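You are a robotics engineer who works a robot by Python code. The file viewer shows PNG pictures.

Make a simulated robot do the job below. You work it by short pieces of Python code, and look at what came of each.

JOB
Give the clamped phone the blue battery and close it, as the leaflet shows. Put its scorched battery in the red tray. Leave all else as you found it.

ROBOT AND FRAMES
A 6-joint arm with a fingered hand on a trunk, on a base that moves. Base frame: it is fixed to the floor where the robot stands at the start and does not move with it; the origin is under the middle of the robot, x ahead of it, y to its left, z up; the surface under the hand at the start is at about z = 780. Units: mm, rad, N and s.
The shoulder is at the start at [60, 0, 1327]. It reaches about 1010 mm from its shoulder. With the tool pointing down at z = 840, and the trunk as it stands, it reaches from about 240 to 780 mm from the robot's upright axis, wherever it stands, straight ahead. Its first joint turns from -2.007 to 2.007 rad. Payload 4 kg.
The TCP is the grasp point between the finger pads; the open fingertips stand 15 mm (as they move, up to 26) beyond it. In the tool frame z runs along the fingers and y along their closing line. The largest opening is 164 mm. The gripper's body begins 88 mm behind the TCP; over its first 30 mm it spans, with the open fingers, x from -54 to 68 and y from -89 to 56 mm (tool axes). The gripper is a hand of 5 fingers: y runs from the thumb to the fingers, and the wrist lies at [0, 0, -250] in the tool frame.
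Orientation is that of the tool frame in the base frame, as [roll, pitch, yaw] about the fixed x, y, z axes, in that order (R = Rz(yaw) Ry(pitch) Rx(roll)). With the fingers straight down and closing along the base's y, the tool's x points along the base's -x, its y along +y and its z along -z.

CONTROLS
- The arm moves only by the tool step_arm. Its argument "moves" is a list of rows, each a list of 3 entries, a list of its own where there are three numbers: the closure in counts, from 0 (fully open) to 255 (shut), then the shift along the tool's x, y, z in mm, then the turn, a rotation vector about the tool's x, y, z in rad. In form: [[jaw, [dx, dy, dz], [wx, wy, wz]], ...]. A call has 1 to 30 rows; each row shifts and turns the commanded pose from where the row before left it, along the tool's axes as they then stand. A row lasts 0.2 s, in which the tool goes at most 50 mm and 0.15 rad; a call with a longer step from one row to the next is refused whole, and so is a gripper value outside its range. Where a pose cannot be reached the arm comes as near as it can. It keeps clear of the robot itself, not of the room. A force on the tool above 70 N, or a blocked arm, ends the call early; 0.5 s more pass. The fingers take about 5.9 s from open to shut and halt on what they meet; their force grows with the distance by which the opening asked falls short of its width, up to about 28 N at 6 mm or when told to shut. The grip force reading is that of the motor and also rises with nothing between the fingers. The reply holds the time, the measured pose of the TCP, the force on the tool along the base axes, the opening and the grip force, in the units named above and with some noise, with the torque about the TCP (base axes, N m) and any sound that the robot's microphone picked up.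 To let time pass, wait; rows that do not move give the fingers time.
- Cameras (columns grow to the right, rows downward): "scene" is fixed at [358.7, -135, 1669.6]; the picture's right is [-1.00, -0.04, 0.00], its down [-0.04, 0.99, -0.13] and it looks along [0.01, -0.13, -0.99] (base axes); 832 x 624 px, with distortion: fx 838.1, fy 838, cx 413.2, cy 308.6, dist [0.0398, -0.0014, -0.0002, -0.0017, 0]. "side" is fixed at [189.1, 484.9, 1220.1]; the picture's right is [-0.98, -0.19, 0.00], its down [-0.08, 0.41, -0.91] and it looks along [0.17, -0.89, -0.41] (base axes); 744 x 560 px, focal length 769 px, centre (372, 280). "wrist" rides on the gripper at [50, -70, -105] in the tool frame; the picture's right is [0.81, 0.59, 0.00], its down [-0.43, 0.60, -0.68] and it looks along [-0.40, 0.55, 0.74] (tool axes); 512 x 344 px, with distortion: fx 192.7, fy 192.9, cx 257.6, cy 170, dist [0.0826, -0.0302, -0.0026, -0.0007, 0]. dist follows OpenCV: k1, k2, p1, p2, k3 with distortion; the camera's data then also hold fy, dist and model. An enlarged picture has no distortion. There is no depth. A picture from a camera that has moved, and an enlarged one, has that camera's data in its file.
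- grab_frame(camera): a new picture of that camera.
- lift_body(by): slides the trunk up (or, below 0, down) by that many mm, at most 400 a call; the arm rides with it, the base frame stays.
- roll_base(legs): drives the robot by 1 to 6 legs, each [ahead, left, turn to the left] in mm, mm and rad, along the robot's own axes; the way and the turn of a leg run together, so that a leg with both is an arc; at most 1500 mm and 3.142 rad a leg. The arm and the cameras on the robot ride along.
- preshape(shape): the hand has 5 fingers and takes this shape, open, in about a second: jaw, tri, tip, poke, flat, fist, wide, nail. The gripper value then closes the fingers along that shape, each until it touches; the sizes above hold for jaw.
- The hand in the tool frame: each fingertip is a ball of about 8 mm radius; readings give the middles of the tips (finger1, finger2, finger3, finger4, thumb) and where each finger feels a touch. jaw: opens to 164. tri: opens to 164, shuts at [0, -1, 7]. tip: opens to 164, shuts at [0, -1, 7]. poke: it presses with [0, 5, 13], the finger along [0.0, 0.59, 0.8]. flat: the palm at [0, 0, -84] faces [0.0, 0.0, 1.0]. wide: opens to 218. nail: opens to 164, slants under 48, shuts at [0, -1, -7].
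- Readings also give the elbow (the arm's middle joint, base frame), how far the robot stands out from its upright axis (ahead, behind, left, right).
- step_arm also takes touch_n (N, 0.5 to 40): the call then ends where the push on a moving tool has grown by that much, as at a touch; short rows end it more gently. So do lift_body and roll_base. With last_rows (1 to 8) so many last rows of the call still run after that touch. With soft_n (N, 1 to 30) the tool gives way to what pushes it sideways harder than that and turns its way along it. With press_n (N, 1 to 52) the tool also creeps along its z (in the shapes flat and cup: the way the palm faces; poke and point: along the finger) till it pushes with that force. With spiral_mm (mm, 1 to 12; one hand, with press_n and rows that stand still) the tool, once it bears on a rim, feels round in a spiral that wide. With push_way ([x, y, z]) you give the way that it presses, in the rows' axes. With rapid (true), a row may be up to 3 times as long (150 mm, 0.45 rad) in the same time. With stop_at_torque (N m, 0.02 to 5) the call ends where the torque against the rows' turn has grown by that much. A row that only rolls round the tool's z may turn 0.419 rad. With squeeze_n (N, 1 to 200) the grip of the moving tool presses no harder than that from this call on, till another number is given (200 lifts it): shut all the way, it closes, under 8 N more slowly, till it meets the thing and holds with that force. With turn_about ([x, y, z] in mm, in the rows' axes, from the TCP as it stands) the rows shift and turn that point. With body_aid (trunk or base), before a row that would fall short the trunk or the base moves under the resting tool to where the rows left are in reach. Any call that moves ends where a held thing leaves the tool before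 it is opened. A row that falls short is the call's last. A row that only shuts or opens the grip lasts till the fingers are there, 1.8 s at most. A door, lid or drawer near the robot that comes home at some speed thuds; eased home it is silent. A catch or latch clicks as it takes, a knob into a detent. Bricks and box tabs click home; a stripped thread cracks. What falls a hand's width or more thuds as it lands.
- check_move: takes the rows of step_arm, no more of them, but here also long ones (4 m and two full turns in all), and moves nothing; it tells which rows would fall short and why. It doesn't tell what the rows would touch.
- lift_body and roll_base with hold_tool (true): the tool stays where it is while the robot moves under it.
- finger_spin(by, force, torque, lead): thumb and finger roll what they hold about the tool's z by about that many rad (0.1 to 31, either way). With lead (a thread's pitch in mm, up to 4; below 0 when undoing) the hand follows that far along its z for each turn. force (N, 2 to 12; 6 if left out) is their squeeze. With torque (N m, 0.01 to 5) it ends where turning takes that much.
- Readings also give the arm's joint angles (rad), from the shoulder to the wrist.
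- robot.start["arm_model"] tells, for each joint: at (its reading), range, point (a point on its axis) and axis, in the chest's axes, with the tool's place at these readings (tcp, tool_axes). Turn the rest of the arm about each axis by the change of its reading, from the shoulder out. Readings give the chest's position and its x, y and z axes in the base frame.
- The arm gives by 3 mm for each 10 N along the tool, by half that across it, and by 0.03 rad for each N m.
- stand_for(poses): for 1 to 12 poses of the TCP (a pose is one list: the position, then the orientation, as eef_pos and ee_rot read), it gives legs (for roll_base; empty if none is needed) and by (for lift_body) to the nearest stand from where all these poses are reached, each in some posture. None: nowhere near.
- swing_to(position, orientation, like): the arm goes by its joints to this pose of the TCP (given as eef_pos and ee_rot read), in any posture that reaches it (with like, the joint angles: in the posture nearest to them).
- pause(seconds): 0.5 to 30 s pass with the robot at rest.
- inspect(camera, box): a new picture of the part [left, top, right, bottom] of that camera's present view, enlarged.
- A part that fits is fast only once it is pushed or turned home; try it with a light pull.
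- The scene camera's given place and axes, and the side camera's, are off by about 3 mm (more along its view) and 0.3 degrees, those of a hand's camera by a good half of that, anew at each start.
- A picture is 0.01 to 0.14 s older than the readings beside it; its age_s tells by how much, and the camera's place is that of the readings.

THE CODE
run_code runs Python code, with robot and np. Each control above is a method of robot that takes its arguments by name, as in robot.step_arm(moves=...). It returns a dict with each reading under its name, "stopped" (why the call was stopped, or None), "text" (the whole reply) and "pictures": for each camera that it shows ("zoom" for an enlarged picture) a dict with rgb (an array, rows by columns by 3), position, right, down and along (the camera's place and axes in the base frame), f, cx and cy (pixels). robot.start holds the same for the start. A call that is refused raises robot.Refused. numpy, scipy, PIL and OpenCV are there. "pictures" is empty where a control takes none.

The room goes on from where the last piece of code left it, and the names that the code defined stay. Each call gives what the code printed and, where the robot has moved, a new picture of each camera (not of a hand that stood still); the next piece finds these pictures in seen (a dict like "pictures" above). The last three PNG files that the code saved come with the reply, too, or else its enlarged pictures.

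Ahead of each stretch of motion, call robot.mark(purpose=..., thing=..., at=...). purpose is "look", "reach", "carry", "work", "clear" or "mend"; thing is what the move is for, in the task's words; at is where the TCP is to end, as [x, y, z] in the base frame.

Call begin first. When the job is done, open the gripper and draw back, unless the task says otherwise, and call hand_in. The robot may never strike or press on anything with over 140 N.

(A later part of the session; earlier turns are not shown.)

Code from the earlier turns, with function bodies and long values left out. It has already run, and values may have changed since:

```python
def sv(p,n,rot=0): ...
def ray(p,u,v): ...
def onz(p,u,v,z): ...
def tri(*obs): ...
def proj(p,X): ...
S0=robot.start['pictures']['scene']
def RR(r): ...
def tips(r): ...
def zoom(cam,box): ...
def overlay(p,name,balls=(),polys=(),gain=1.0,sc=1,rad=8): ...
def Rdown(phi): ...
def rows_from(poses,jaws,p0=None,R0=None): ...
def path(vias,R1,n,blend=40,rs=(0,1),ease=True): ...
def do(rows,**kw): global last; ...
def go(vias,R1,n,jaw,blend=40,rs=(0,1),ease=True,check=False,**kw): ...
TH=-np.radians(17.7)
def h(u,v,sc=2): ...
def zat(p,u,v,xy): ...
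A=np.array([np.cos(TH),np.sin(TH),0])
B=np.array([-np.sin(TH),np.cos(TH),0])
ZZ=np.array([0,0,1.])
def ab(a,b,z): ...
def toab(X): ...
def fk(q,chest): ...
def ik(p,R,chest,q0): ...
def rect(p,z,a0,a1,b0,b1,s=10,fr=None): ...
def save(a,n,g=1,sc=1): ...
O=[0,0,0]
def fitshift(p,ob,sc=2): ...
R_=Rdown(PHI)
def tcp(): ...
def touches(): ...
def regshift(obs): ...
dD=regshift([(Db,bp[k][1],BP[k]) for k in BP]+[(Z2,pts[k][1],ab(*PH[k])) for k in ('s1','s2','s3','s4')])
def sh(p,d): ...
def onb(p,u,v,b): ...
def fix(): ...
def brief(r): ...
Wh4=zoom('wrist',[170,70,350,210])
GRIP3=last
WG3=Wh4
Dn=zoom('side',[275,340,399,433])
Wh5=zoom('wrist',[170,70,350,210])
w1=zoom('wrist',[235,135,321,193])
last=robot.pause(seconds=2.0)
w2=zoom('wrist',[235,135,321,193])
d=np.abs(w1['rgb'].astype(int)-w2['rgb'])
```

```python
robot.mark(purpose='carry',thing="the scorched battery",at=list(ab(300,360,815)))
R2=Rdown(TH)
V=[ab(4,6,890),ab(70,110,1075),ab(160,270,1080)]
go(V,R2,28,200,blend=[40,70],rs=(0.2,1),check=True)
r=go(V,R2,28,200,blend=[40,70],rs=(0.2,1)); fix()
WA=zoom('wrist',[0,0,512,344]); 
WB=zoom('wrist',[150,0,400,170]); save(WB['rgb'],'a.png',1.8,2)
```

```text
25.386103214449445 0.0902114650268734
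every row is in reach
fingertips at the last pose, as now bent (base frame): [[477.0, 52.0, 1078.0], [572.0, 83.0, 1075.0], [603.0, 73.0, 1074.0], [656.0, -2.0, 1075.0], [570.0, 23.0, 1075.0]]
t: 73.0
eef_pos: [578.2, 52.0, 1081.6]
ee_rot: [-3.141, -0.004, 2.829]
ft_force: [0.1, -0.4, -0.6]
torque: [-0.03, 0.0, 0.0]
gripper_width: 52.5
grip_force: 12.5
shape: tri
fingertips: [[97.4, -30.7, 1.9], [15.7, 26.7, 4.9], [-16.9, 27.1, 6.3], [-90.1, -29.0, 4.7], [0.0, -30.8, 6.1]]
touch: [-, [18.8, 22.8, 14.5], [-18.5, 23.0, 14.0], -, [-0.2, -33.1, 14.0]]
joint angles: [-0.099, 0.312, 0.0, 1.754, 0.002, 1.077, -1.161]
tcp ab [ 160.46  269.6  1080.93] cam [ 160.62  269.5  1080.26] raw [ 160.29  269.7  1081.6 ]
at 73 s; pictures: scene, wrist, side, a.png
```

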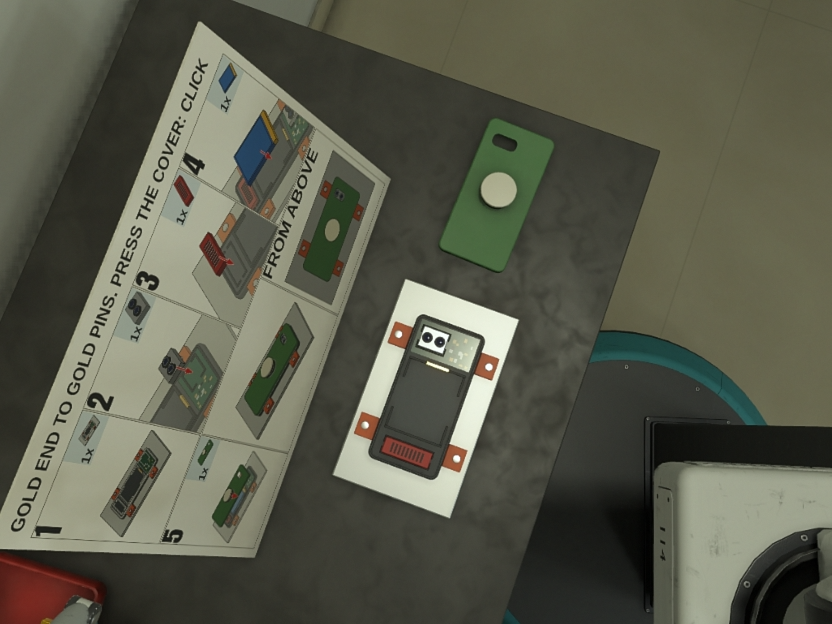

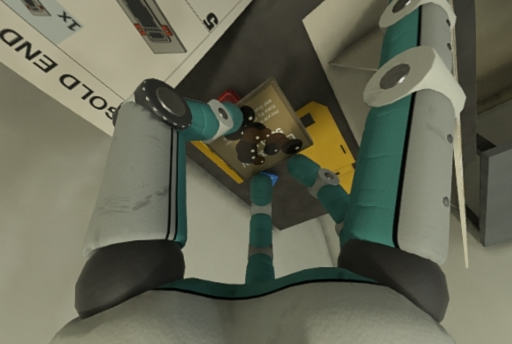

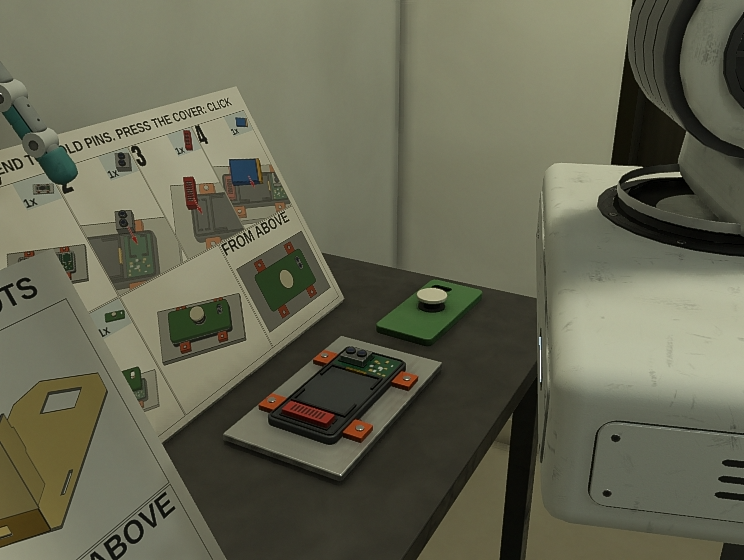

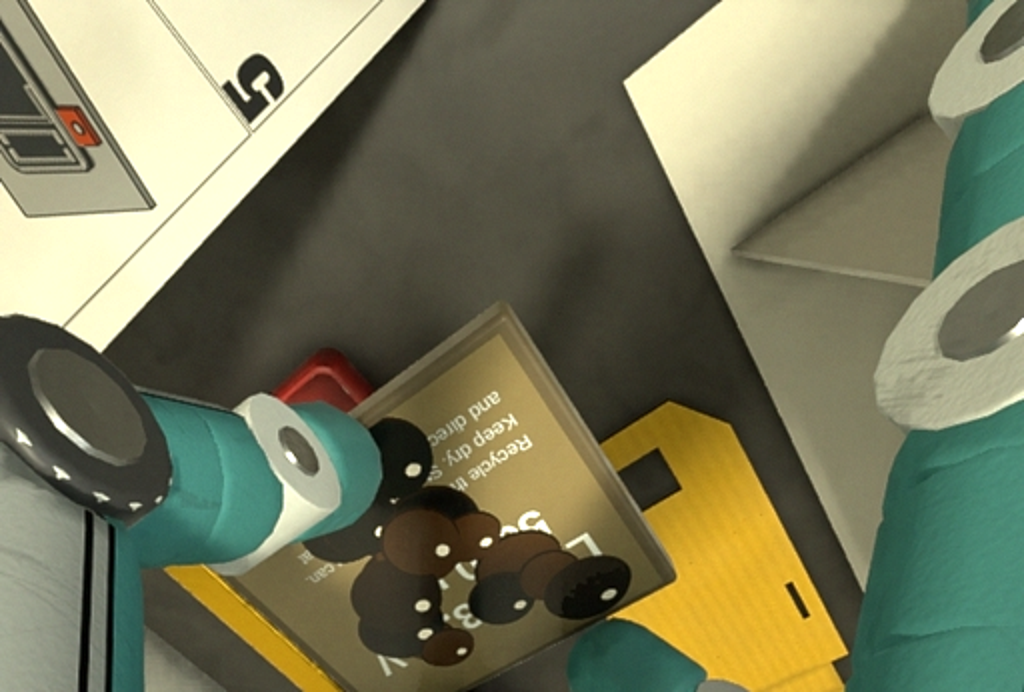

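```python
Se=zoom('scene',[352,345,502,458]); De=zoom('side',[275,343,399,436]); save(De['rgb'],'c.png',2.4)
WC=zoom('wrist',[225,135,365,235]); save(WC['rgb'],'a.png',2.2,2)
W=seen['wrist']
for nm,uv,z in [('blue',(272,178),786),('tablecorner',(281,230),781),('tray',(229,91),800),('foot',(302,20),784),('strut',(329,62),784),('y1',(314,101),783),('y2',(328,107),783),('y3',(356,160),783),('y4',(345,190),783)]:
    X=onz(W,*uv,z); print(nm,X,toab(X))
St=zoom('scene',[0,520,139,624]); save(St['rgb'],'b.png',2.2)
print(toab(onz(S0,105,585,800)),toab(onz(S0,0,555,800)),toab(onz(S0,140,0,781)),toab(onz(S0,0,330,781)))
HA=last
```

```text
blue [804.4  269.84 786.  ] [309.55 546.   786.  ]
tablecorner [1011.4   483.48  781.  ] [441.8  812.46 781.  ]
tray [658.32  42.13 800.  ] [239.62 284.66 800.  ]
foot [499.94  83.64 784.  ] [ 76.12 276.05 784.  ]
strut [513.06 166.32 784.  ] [ 63.48 358.8  784.  ]
y1 [577.65 198.88 783.  ] [115.11 409.46 783.  ]
y2 [569.33 233.05 783.  ] [ 96.79 439.49 783.  ]
y3 [623.32 409.01 783.  ] [ 94.73 623.52 783.  ]
y4 [715.06 485.65 783.  ] [158.82 724.43 783.  ]
[238.38 285.75 800.  ] [346.85 293.66 800.  ] [ 449.73 -301.85  781.  ] [447.76  89.09 781.  ]
at 73 s; pictures: c.png, a.png, b.png
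```

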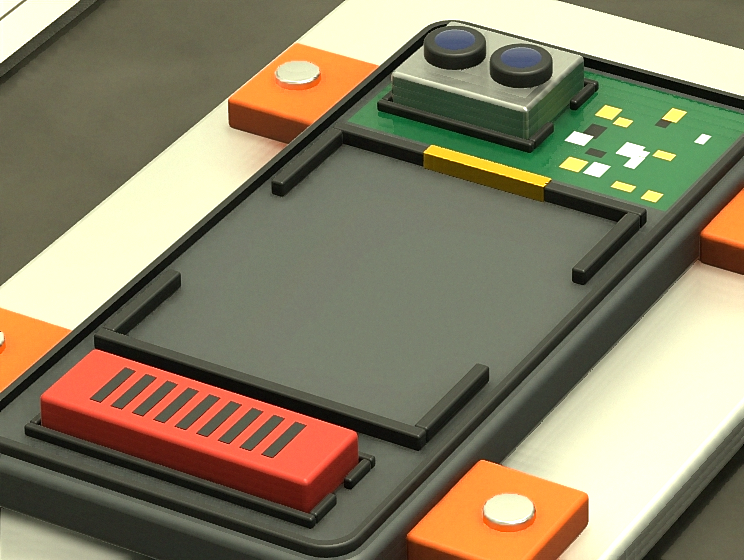

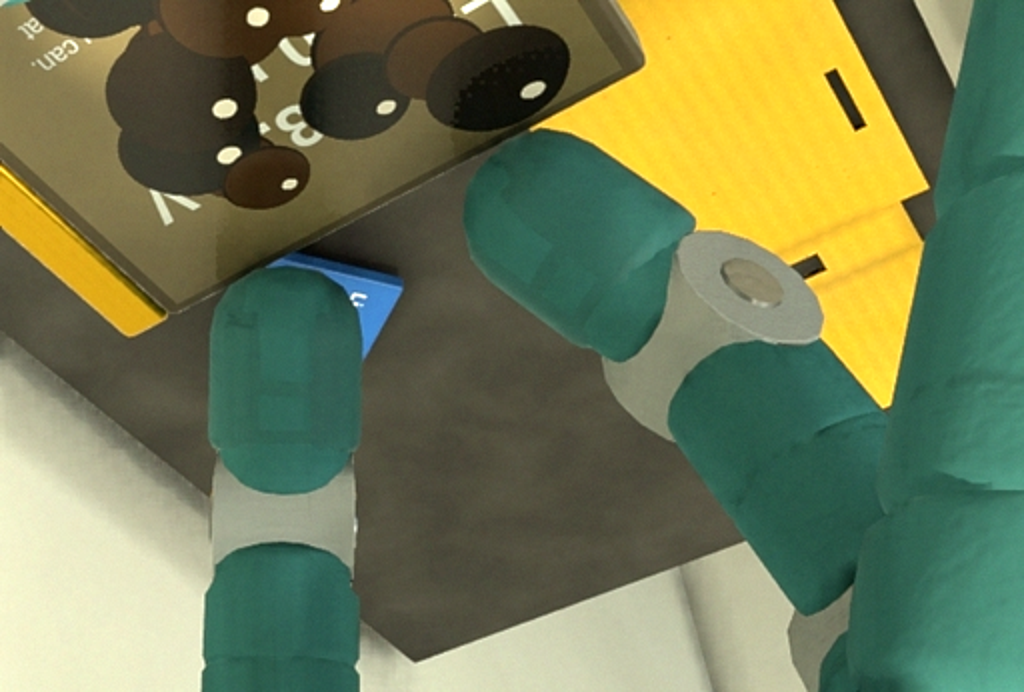

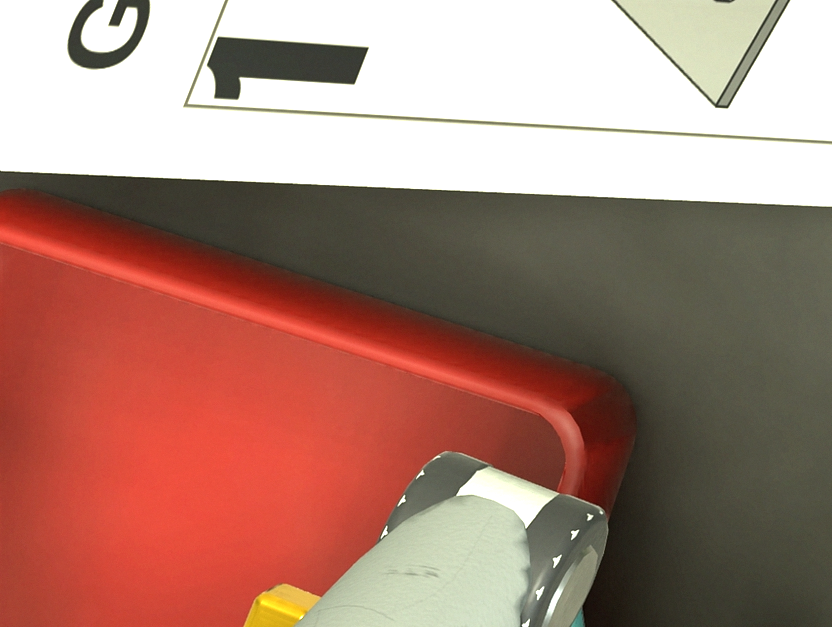

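```python
robot.mark(purpose='carry',thing="the scorched battery",at=list(ab(300,355,806)))
V=[ab(270,355,1060),ab(300,355,900)]
go(V,R2,18,200,blend=60,check=True)
r=go(V,R2,18,200,blend=60); fix()
WD=zoom('wrist',[140,30,400,230]); save(WD['rgb'],'a.png',2,2); HD=last
```

```text
24.87581978839473 0.0003886654024786156
every row is in reach
fingertips at the last pose, as now bent (base frame): [[637.0, 92.0, 898.0], [731.0, 123.0, 895.0], [763.0, 113.0, 894.0], [816.0, 38.0, 896.0], [729.0, 63.0, 894.0]]
t: 76.9
eef_pos: [738.0, 93.2, 899.8]
ee_rot: [3.14, 0.001, 2.84]
ft_force: [-0.1, 0.5, 0.2]
torque: [-0.01, 0.0, 0.0]
gripper_width: 52.5
grip_force: 12.2
shape: tri
fingertips: [[97.4, -30.7, 1.9], [15.7, 26.7, 4.9], [-16.9, 27.1, 6.3], [-90.1, -29.0, 4.7], [0.0, -30.8, 6.1]]
touch: [-, [18.2, 23.1, 13.6], [-19.2, 22.3, 14.0], -, [-0.1, -33.0, 14.3]]
joint angles: [-0.136, 0.984, 0.0, 1.133, -0.002, 1.021, -1.133]
tcp ab [300.18 357.87 900.18] cam [300.37 358.21 900.56] raw [300.   357.53 899.8 ]
at 77 s; pictures: scene, wrist, side, a.png
```

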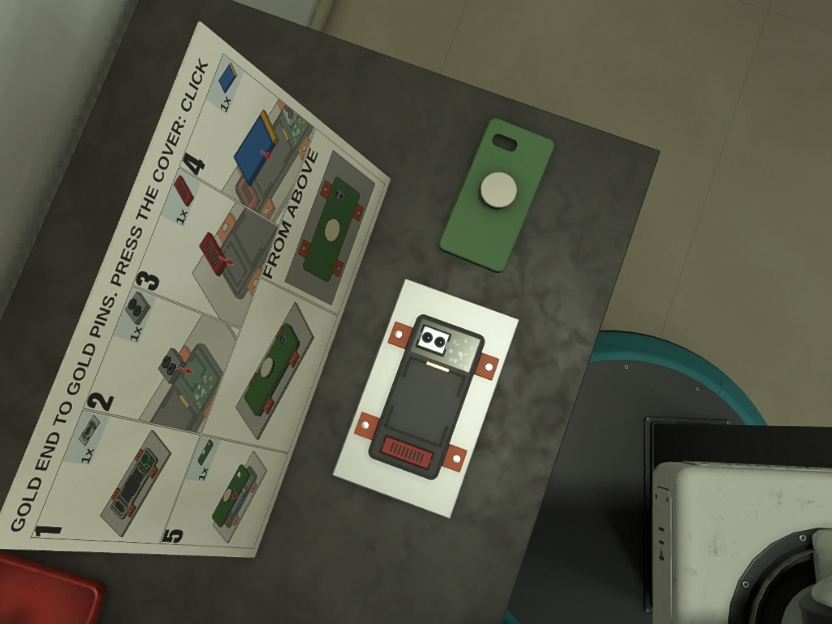

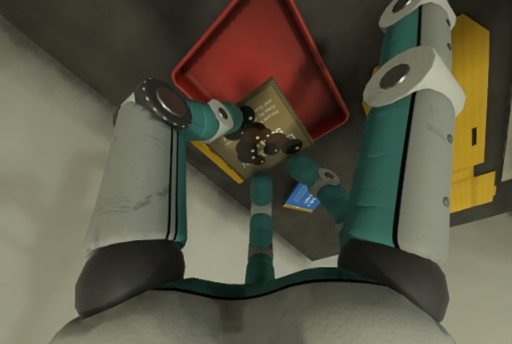

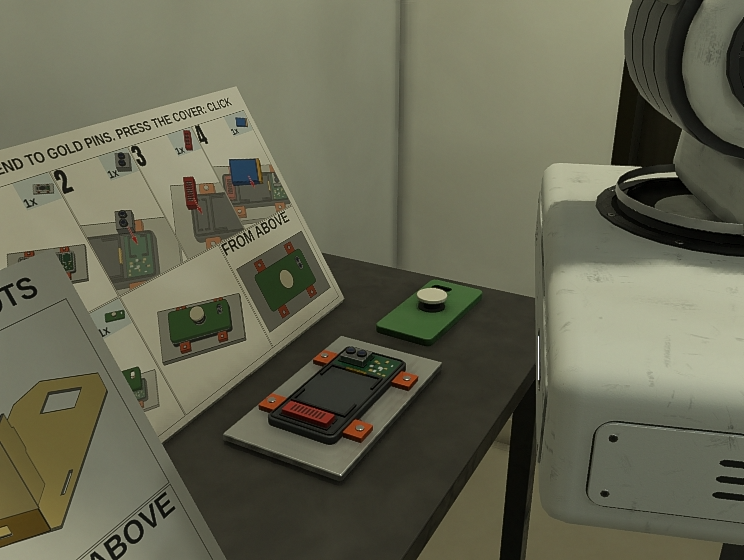

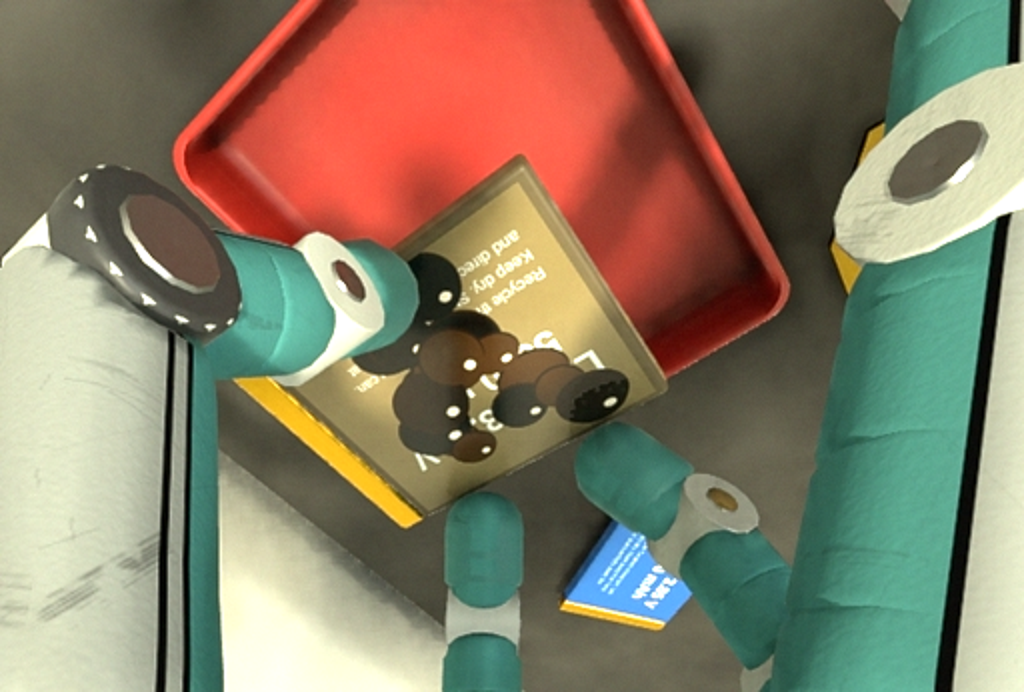

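```python
W=seen['wrist']
for z in (795,803):
    for nm,uv in [('c1',(170,76)),('c2',(351,117)),('e1',(233,0)),('e2',(294,0)),('e3',(314,140))]:
        print(z,nm,toab(onz(W,*uv,z)))
print('tray corner',tri((St,570,420),(WB,*h(326,358))),toab(tri((St,570,420),(WB,*h(326,358)))[0]))
print('tray corner',tri((St,625,392),(WB,*h(326,350))),toab(tri((St,625,392),(WB,*h(326,350)))[0]))
WE=zoom('wrist',[260,168,346,226]); save(WE['rgb'],'a.png',2,2)
for uv in [(559,609),(660,631)]: print('gold',toab(onz(WD,*h(*uv),787)))
for uv in [(404,287),(285,260)]: print('blue',toab(onz(WC,*h(*uv),787)))
for uv in [(484,245),(480,152),(511,146),(478,135)]: print(onz(WA,*uv,0),onz(WA,*uv,780))
```

```text
795 c1 [360.23 290.52 795.  ]
795 c2 [226.96 439.89 795.  ]
795 e1 [272.38 284.61 795.  ]
795 e2 [233.06 312.85 795.  ]
795 e3 [274.11 444.22 795.  ]
803 c1 [356.02 290.44 803.  ]
803 c2 [227.86 434.09 803.  ]
803 e1 [271.54 284.75 803.  ]
803 e2 [233.72 311.91 803.  ]
803 e3 [273.2  438.26 803.  ]
tray corner (array([651.28,  40.55, 828.79]), [4.69, 4.69]) [233.39 281.02 828.79]
tray corner (array([649.58,  39.09, 817.7 ]), [1.86, 1.86]) [232.21 279.11 817.7 ]
gold [383.59 551.83 787.  ]
gold [349.2 600.3 787. ]
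blue [290.6  550.53 787.  ]
blue [321.44 508.95 787.  ]
[ 740.57 3830.93    0.  ] [ 588.44 1308.39  780.  ]
[ 238.21 1932.      0.  ] [416.97 660.23 780.  ]
[  81.01 2051.2     0.  ] [363.31 700.92 780.  ]
[ 193.01 1733.49    0.  ] [401.54 592.48 780.  ]
at 77 s; pictures: a.png
```

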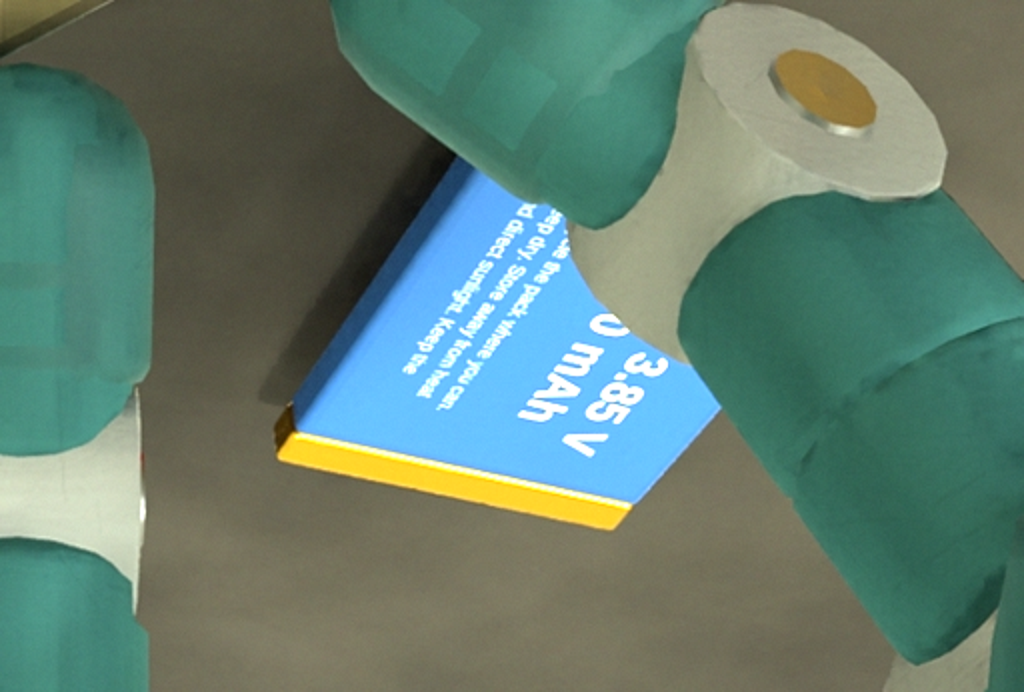

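```python
robot.mark(purpose='carry',thing="the scorched battery",at=list(ab(291,361,804)))
R3=Rdown(TH+0.05)
r=go([ab(291,361,865),ab(291,361,816)],R3,9,200,blend=20,rs=(0,.6)); fix()
if not r['stopped']:
    r=do([[200,[0,0,2],O]]*10,touch_n=2); fix()
WF=zoom('wrist',[120,0,420,230]); save(WF['rgb'],'a.png',2,2)
```

```text
t: 79.2
eef_pos: [731.8, 98.9, 816.0]
ee_rot: [-3.137, 0.002, 2.877]
ft_force: [0.2, -0.4, -0.7]
torque: [0.0, -0.04, -0.03]
gripper_width: 52.5
grip_force: 12.2
shape: tri
fingertips: [[97.4, -30.7, 1.9], [15.7, 26.7, 4.9], [-16.9, 27.1, 6.3], [-90.1, -29.0, 4.7], [0.0, -30.8, 6.1]]
touch: [-, [18.7, 22.3, 14.5], [-19.2, 22.4, 13.8], -, [0.0, -32.9, 14.2]]
joint angles: [-0.145, 1.114, 0.0, 1.121, -0.003, 0.906, -1.159]
tcp ab [292.32 360.12 816.24] cam [292.29 359.16 816.48] raw [292.36 361.08 816.  ]
t: 81.4
eef_pos: [731.5, 97.7, 803.5]
ee_rot: [-3.137, 0.002, 2.877]
ft_force: [0.2, 1.2, 1.0]
torque: [0.02, -0.02, 0.02]
gripper_width: 52.7
grip_force: 12.0
shape: tri
fingertips: [[97.4, -30.7, 1.9], [17.0, 26.3, 4.7], [-16.1, 27.2, 4.8], [-90.1, -29.0, 4.7], [0.0, -30.8, 6.1]]
touch: [-, [19.0, 22.8, 13.8], [-18.6, 23.0, 14.2], -, [1.0, -32.7, 14.4]]
joint angles: [-0.145, 1.141, 0.0, 1.105, -0.005, 0.895, -1.161]
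stopped in row 9: the force on the tool changed by as much as was asked; the commanded pose now lies on the row's line, as far along as the tool got
tcp ab [292.68 359.66 803.74] cam [292.92 359.47 803.98] raw [292.44 359.85 803.5 ]
at 81 s; pictures: scene, wrist, side, a.png
```

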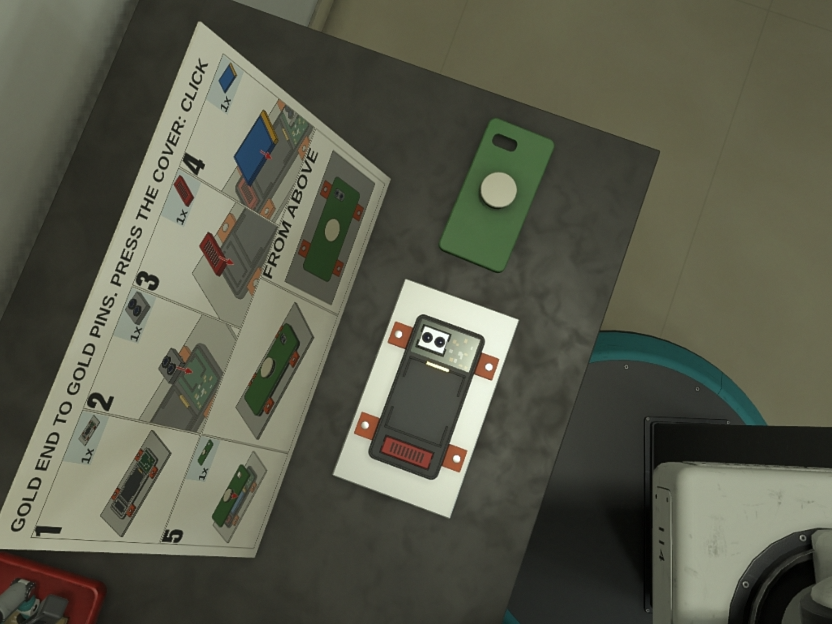

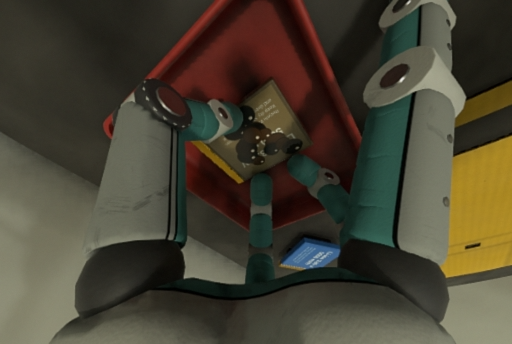

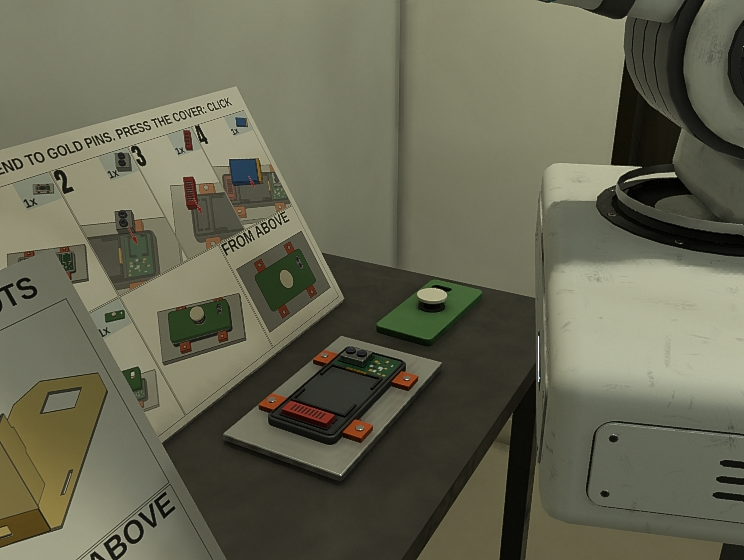

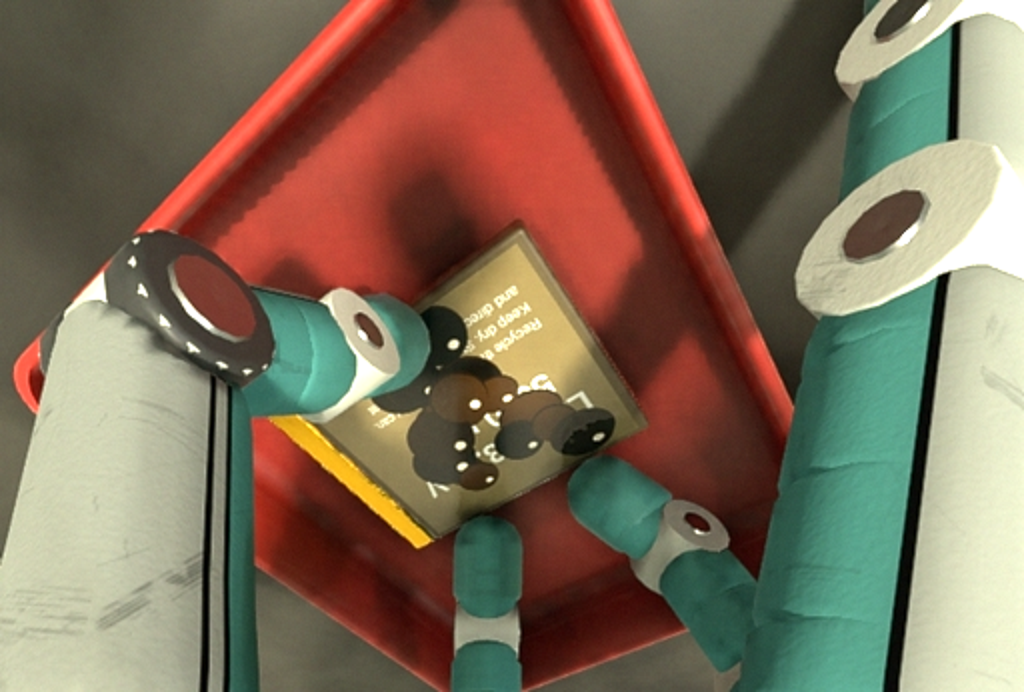

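```python
WG=zoom('wrist',[268,222,354,280]); save(WG['rgb'],'a.png',2,2)
Sw=zoom('scene',[250,0,390,105]); save(Sw['rgb'],'b.png',2)
Sw2=zoom('scene',[0,0,280,210]); save(Sw2['rgb'],'c.png',2)
```

```text
at 81 s; pictures: a.png, b.png, c.png
```

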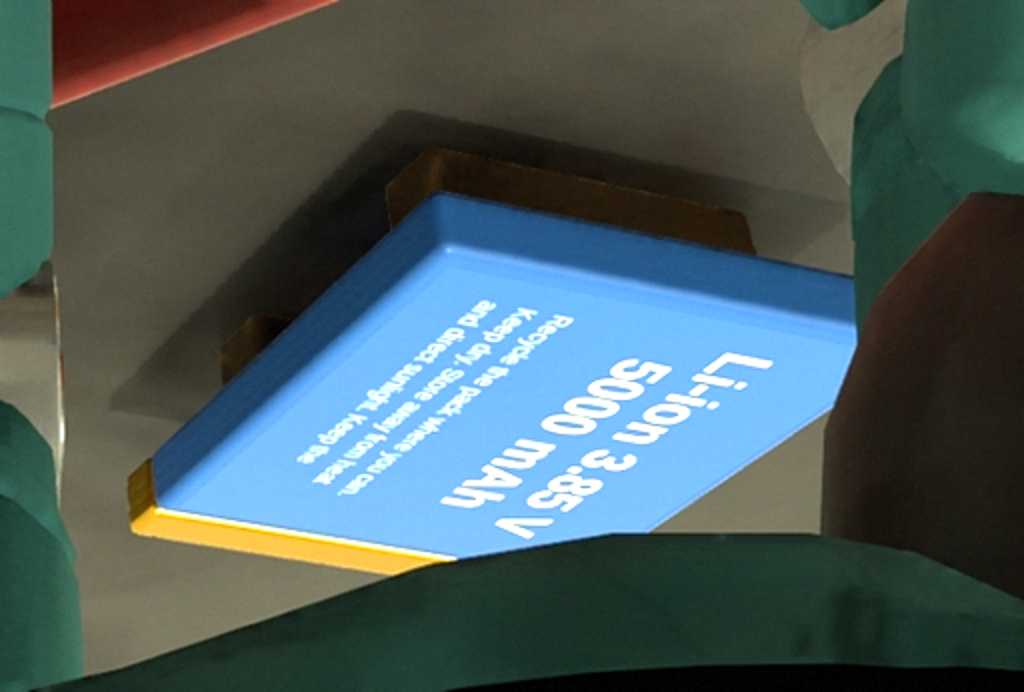

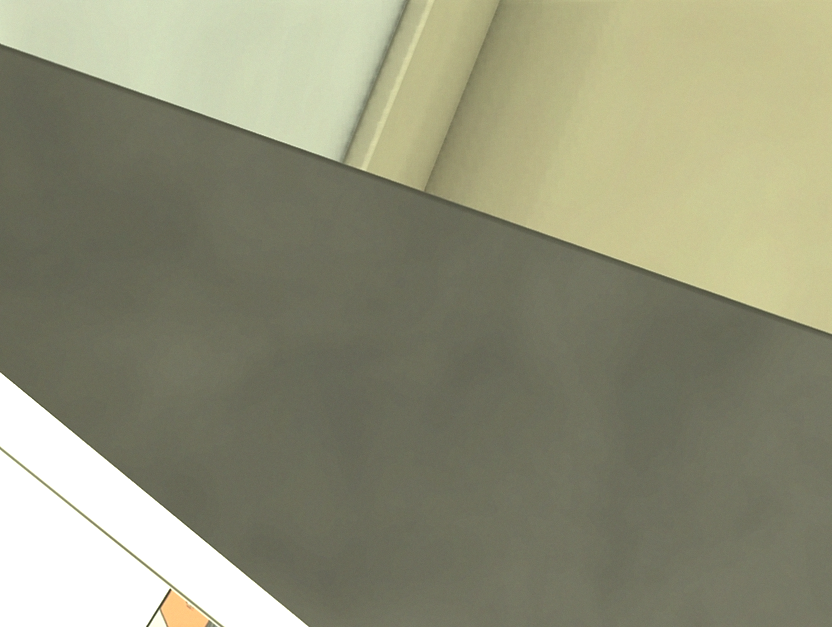

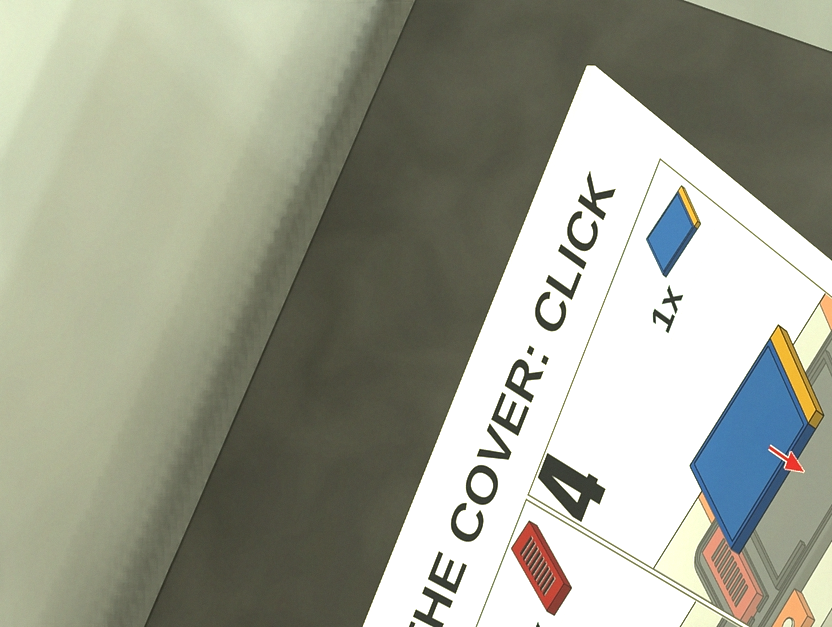

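```python
print('skirt',toab(onz(Sw,425,190,0)),toab(onz(Sw,500,0,0)),'walltop',toab(onz(Sw,343,162,80)),toab(onz(Sw,362,168,80)))
for nm,o in dict(g1=[(WG,*h(131,531)),(WE,*h(278,459))],gb=[(WG,*h(156,508)),(WE,*h(297,432))],b1=[(WG,*h(448,247)),(WC,*h(283,258))],V=[(WG,*h(497,524)),(WE,*h(565,440))]).items():
    X,e=tri(*o); print(nm,toab(X),e)
for z in (795,797,799):
    print(z,[toab(onz(p,*h(*uv),z))[:2] for p,uv in [(WE,(278,459)),(WE,(613,530)),(WG,(131,531)),(WG,(448,247)),(WC,(404,287))]])
print(robot.stand_for(poses=[list(ab(328,545,812))+[np.pi,0,np.pi+0.337],list(ab(328,545,900))+[np.pi,0,np.pi+0.337]])['text'])
```

```text
skirt [ 460.44 -656.44    0.  ] [ 460.72 -731.51    0.  ] walltop [ 468.06 -623.59   80.  ] [ 461.33 -623.8    80.  ]
g1 [377.1  540.71 796.39] [0.11, 0.11]
gb [371.58 536.77 796.32] [0.09, 0.09]
b1 [318.7  502.35 793.97] [0.85, 0.85]
V [340.12 560.33 797.01] [0.23, 0.23]
795 [array([378.04, 542.33]), array([345.18, 587.81]), array([378.64, 543.9 ]), array([319.03, 500.98]), array([286.97, 543.48])]
797 [array([376.81, 539.9 ]), array([344.28, 584.95]), array([376.28, 539.38]), array([317.73, 497.22]), array([286.06, 541.71])]
799 [array([375.59, 537.47]), array([343.37, 582.08]), array([373.92, 534.85]), array([316.42, 493.45]), array([285.16, 539.95])]
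legs: [[225.0, 75.0, 0.0]]
by: 0.0
at 81 s; pictures: scene, wrist, side
```

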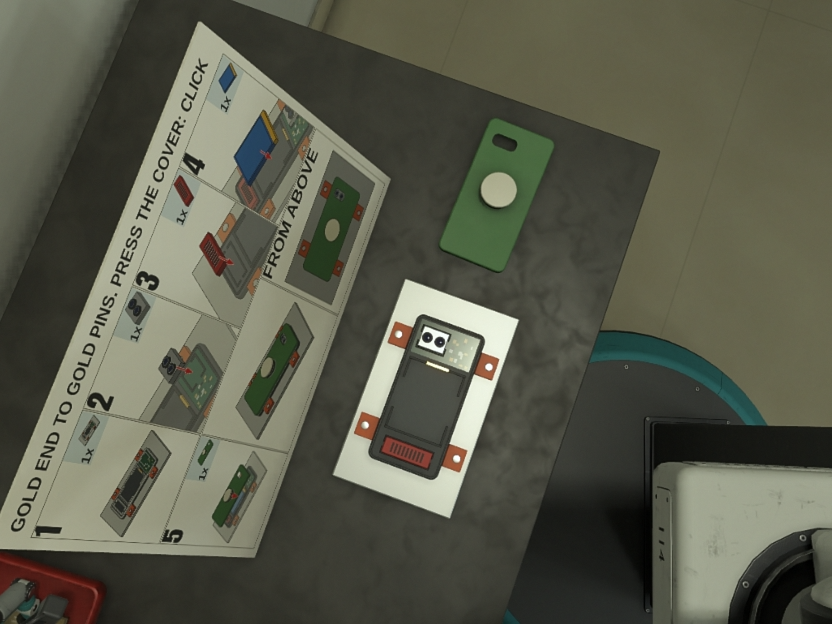

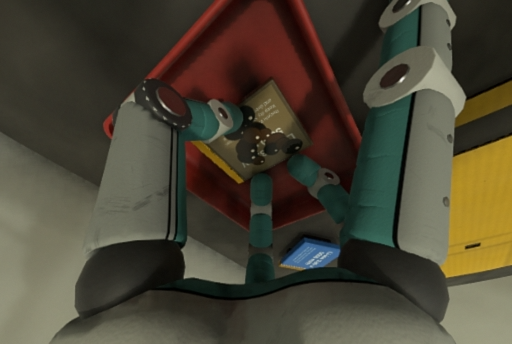

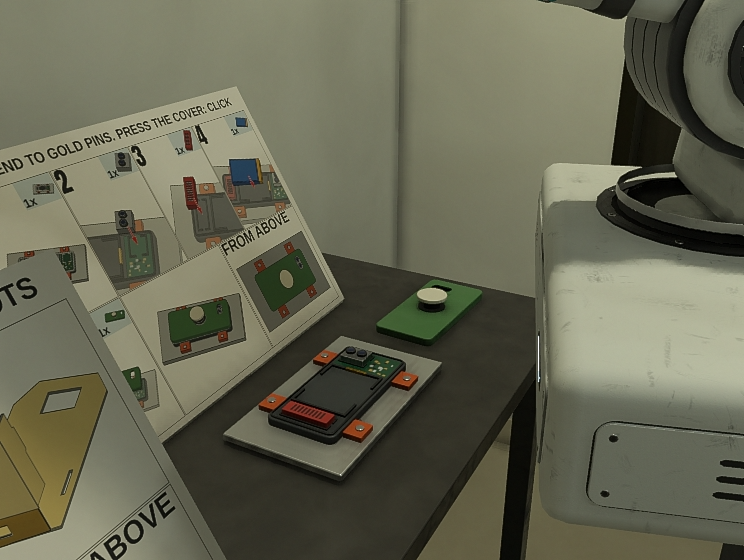

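```python
PB=TH+np.radians(36.1)
for base in [(0,0),(40,130),(50,170),(60,200)]:
    print(base)
    for nm,p,R in [('blue',ab(329,545,808),Rdown(PB)),('bluehi',ab(329,545,880),Rdown(PB)),('mid',ab(200,350,1075),Rdown(TH)),('phone',ab(4,6,820),R_),('cov',ab(0,-230,805),R_)]:
        q,e=ik(p,R,np.array([base[0],base[1],1166.]),np.array(last['joint angles'])); print('  ',nm,q,round(e,1),toab(fk(q,np.array([base[0],base[1],1166.]))[2][3]))
```

```text
(0, 0)
   blue [-0.33  1.6   0.    0.21  0.    1.25 -1.56] 40.8 [ -36.26  273.48 1117.4 ]
   bluehi [-0.33  1.51 -0.    0.21  0.    1.35 -1.56] 35.7 [ -33.85  275.26 1149.63]
   mid [-0.2   0.51  0.    1.48  0.    1.15 -1.07] 0.0 [-137.16  164.1  1454.5 ]
   phone [ 0.49  0.5  -0.    2.43  0.    0.21 -0.18] 0.0 [-117.73   28.11 1456.85]
   cov [ 1.05  0.67 -0.    2.1   0.    0.37 -0.75] 0.0 [-134.28 -106.02 1417.73]
(40, 130)
   blue [-0.18  1.37 -0.    0.65  0.    1.12 -1.71] 0.0 [  -7.74  365.9  1197.63]
   bluehi [-0.18  1.23 -0.    0.72  0.    1.18 -1.71] 0.0 [ -14.59  362.27 1246.3 ]
   mid [ 0.03  0.38  0.    1.68  0.    1.08 -1.29] 0.0 [-160.7   246.02 1480.17]
   phone [ 0.85  0.56  0.    2.28  0.    0.3  -0.54] 0.0 [-130.72   86.79 1444.56]
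   cov [ 1.24  0.83 -0.    1.75  0.    0.56 -0.93] 0.0 [-148.79  -30.06 1375.74]
(50, 170)
   blue [-0.13  1.29 -0.    0.81  0.    1.05 -1.76] 0.0 [  -5.64  388.9  1227.14]
   bluehi [-0.13  1.16 -0.    0.87  0.    1.12 -1.76] 0.0 [ -15.65  384.24 1272.6 ]
   mid [ 0.1   0.36 -0.    1.71  0.    1.07 -1.37] 0.0 [-166.23  273.78 1483.29]
   phone [ 0.93  0.59  0.    2.21  0.    0.34 -0.62] 0.0 [-136.49  107.24 1437.4 ]
   cov [ 1.28  0.89  0.    1.61 -0.    0.64 -0.97] 0.0 [-153.42   -5.98 1357.1 ]
(60, 200)
   blue [-0.09  1.23  0.    0.91  0.    0.99 -1.81] 0.0 [  -3.08  406.15 1246.15]
   bluehi [-0.09  1.1   0.    0.97  0.    1.07 -1.81] 0.0 [ -15.31  401.04 1290.27]
   mid [ 0.16  0.34 -0.    1.73  0.    1.07 -1.42] 0.0 [-169.03  295.49 1485.72]
   phone [ 0.99  0.62 -0.    2.15  0.    0.38 -0.69] 0.0 [-139.37  123.32 1431.46]
   cov [ 1.31  0.95  0.    1.5  -0.    0.69 -1.  ] 0.0 [-155.5    12.59 1341.29]
at 81 s; pictures: none, as the robot has not moved
```

```python
robot.mark(purpose='clear',thing="the scorched battery",at=list(ab(312,366,868)))
ps=path([ab(292.5,360,862),ab(312,366,868)],Rdown(PB),12,blend=14,rs=(0.5,1))
rows=[[160,O,O]]+rows_from(ps,[156]*12)
print(max(np.linalg.norm(x[2]) for x in rows))
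r=do(rows); fix()
WH=zoom('wrist',[100,0,420,260]); save(WH['rgb'],'a.png',2,2)
if not r['stopped']:
    robot.mark(purpose='reach',thing="the blue battery",at=list(ab(329,545,809)))
    last=robot.roll_base(legs=[[50,170,0]]); print(last['text']); fix()
WI=zoom('wrist',[170,60,350,190]); save(WI['rgb'],'b.png',2,2)
```

```text
0.12203304829868686
t: 85.2
eef_pos: [750.3, 97.2, 867.9]
ee_rot: [3.141, 0.002, -2.822]
ft_force: [0.0, 0.4, 1.1]
torque: [0.0, -0.01, -0.02]
gripper_width: 63.4
grip_force: 0.0
shape: tri
fingertips: [[113.1, -37.2, -10.4], [23.3, 31.7, 7.4], [-22.7, 32.0, 6.9], [-112.1, -36.6, -10.7], [0.4, -40.5, 7.5]]
joint angles: [-0.138, 1.08, 0.0, 1.04, 0.003, 1.018, -1.756]
tcp ab [311.29 365.15 867.82] cam [312.09 365.22 867.74] raw [310.5  365.09 867.9 ]
t: 87.1
eef_pos: [799.5, 267.2, 866.9]
ee_rot: [3.139, -0.001, -2.819]
ft_force: [-0.7, 0.0, 0.8]
torque: [0.01, -0.01, 0.01]
gripper_width: 63.4
grip_force: 0.0
shape: tri
fingertips: [[113.1, -37.2, -10.4], [23.3, 31.7, 7.4], [-22.7, 32.0, 6.9], [-112.1, -36.6, -10.7], [0.4, -40.5, 7.5]]
joint angles: [-0.138, 1.082, 0.0, 1.037, 0.003, 1.019, -1.756]
elbow: [433.9, 215.5, 1296.2]
trunk travel left (down, up): [-694.0, 296.0]
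robot x, y, heading: [48.7, 169.4, 0.007]
stands out: [881.0, 339.0, 319.0, 319.0]
chest position: [50.9, 169.3, 1166.3]
chest axes: [[1.0, 0.0014, -0.0025], [-0.0015, 1.0, -0.0015], [0.0025, 0.0015, 1.0]]
tcp ab [305.66 541.   867.31] cam [305.63 540.01 867.73] raw [305.69 542.   866.9 ]
at 87 s; pictures: scene, wrist, side, a.png, b.png
```

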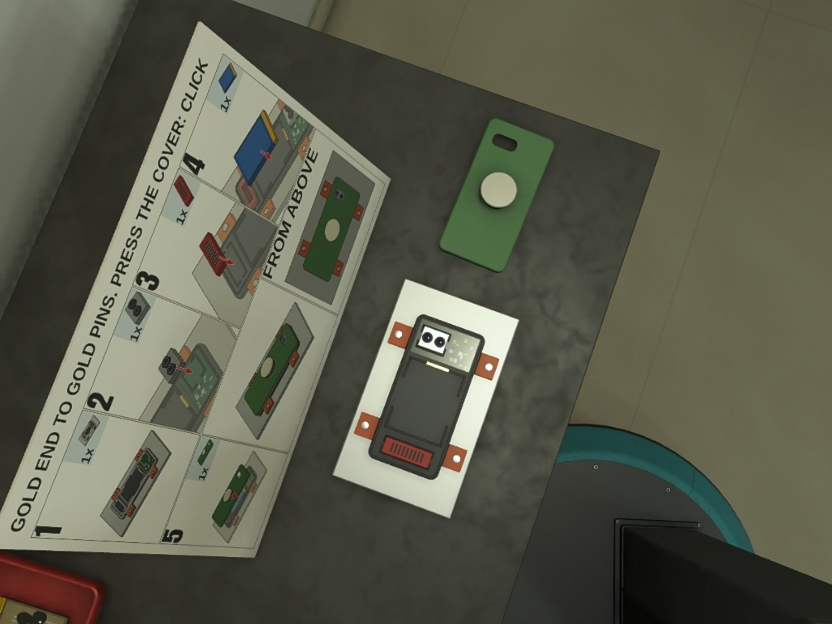

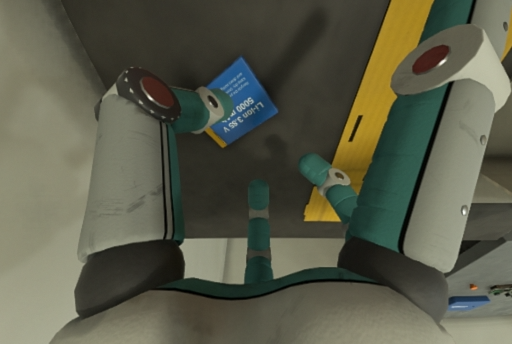

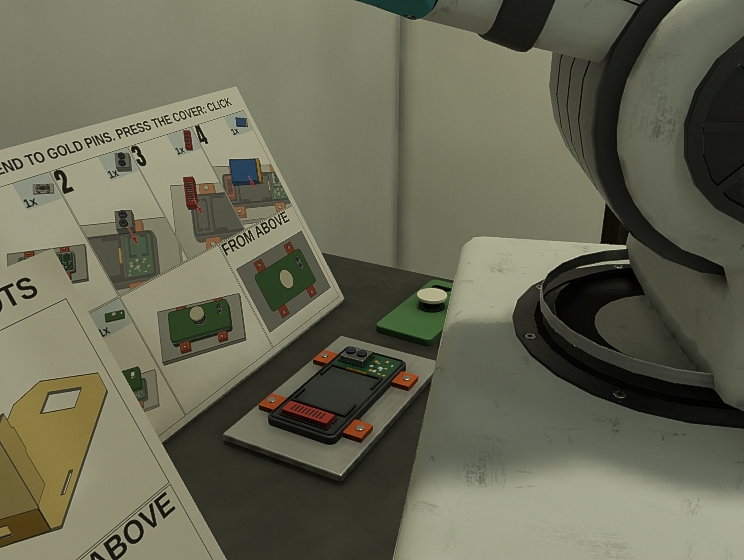

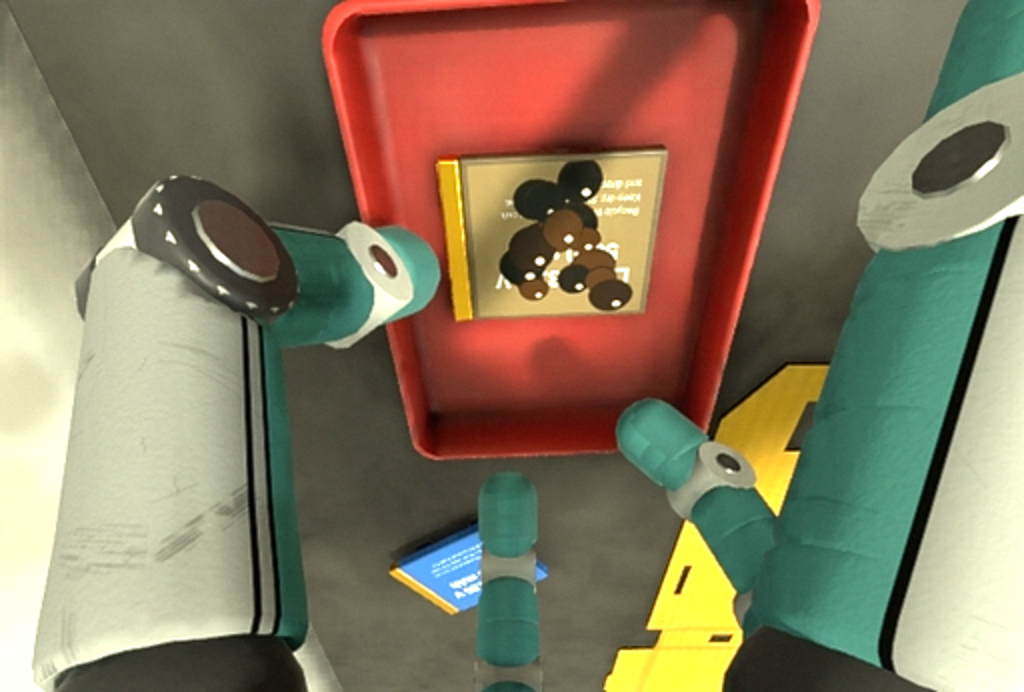

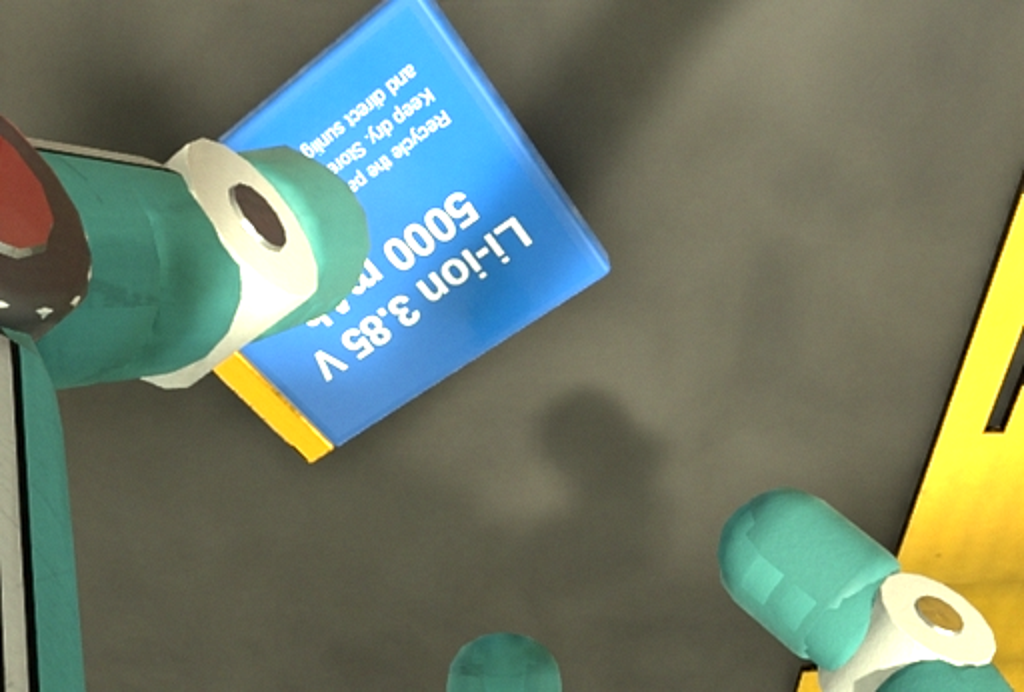

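```python
WJ=zoom('wrist',[170,50,320,152]); 
def bat_poly(x,dz=0,w=28,l=36):
    # x: a,b,z,angle of gold direction from +a
    g=np.cos(x[3])*A+np.sin(x[3])*B; s=np.cross(ZZ,g); c=ab(x[0],x[1],x[2]+dz)
    return [c+l*g+w*s,c+l*g-w*s,c-l*g-w*s,c-l*g+w*s]
xb=np.array([331.6,542,796.3,np.radians(36.1)])
overlay(WJ,'a.png',polys=[bat_poly(xb),bat_poly(xb,-6.2)],gain=2,sc=3)
save(zoom('wrist',[426,265,512,323])['rgb'],'b.png',2)
print(RR(last).T@np.array([WJ['right'],WJ['down'],WJ['along']]).T*100, RR(GRIP3).T@np.array([WG3['right'],WG3['down'],WG3['along']]).T*100)
```

```text
[[ 80.91 -43.14 -39.91]
 [ 58.77  59.69  54.64]
 [  0.25 -67.65  73.64]] [[ 80.91 -43.18 -39.85]
 [ 58.77  59.55  54.78]
 [  0.08 -67.73  73.57]]
at 87 s; pictures: a.png, b.png
```

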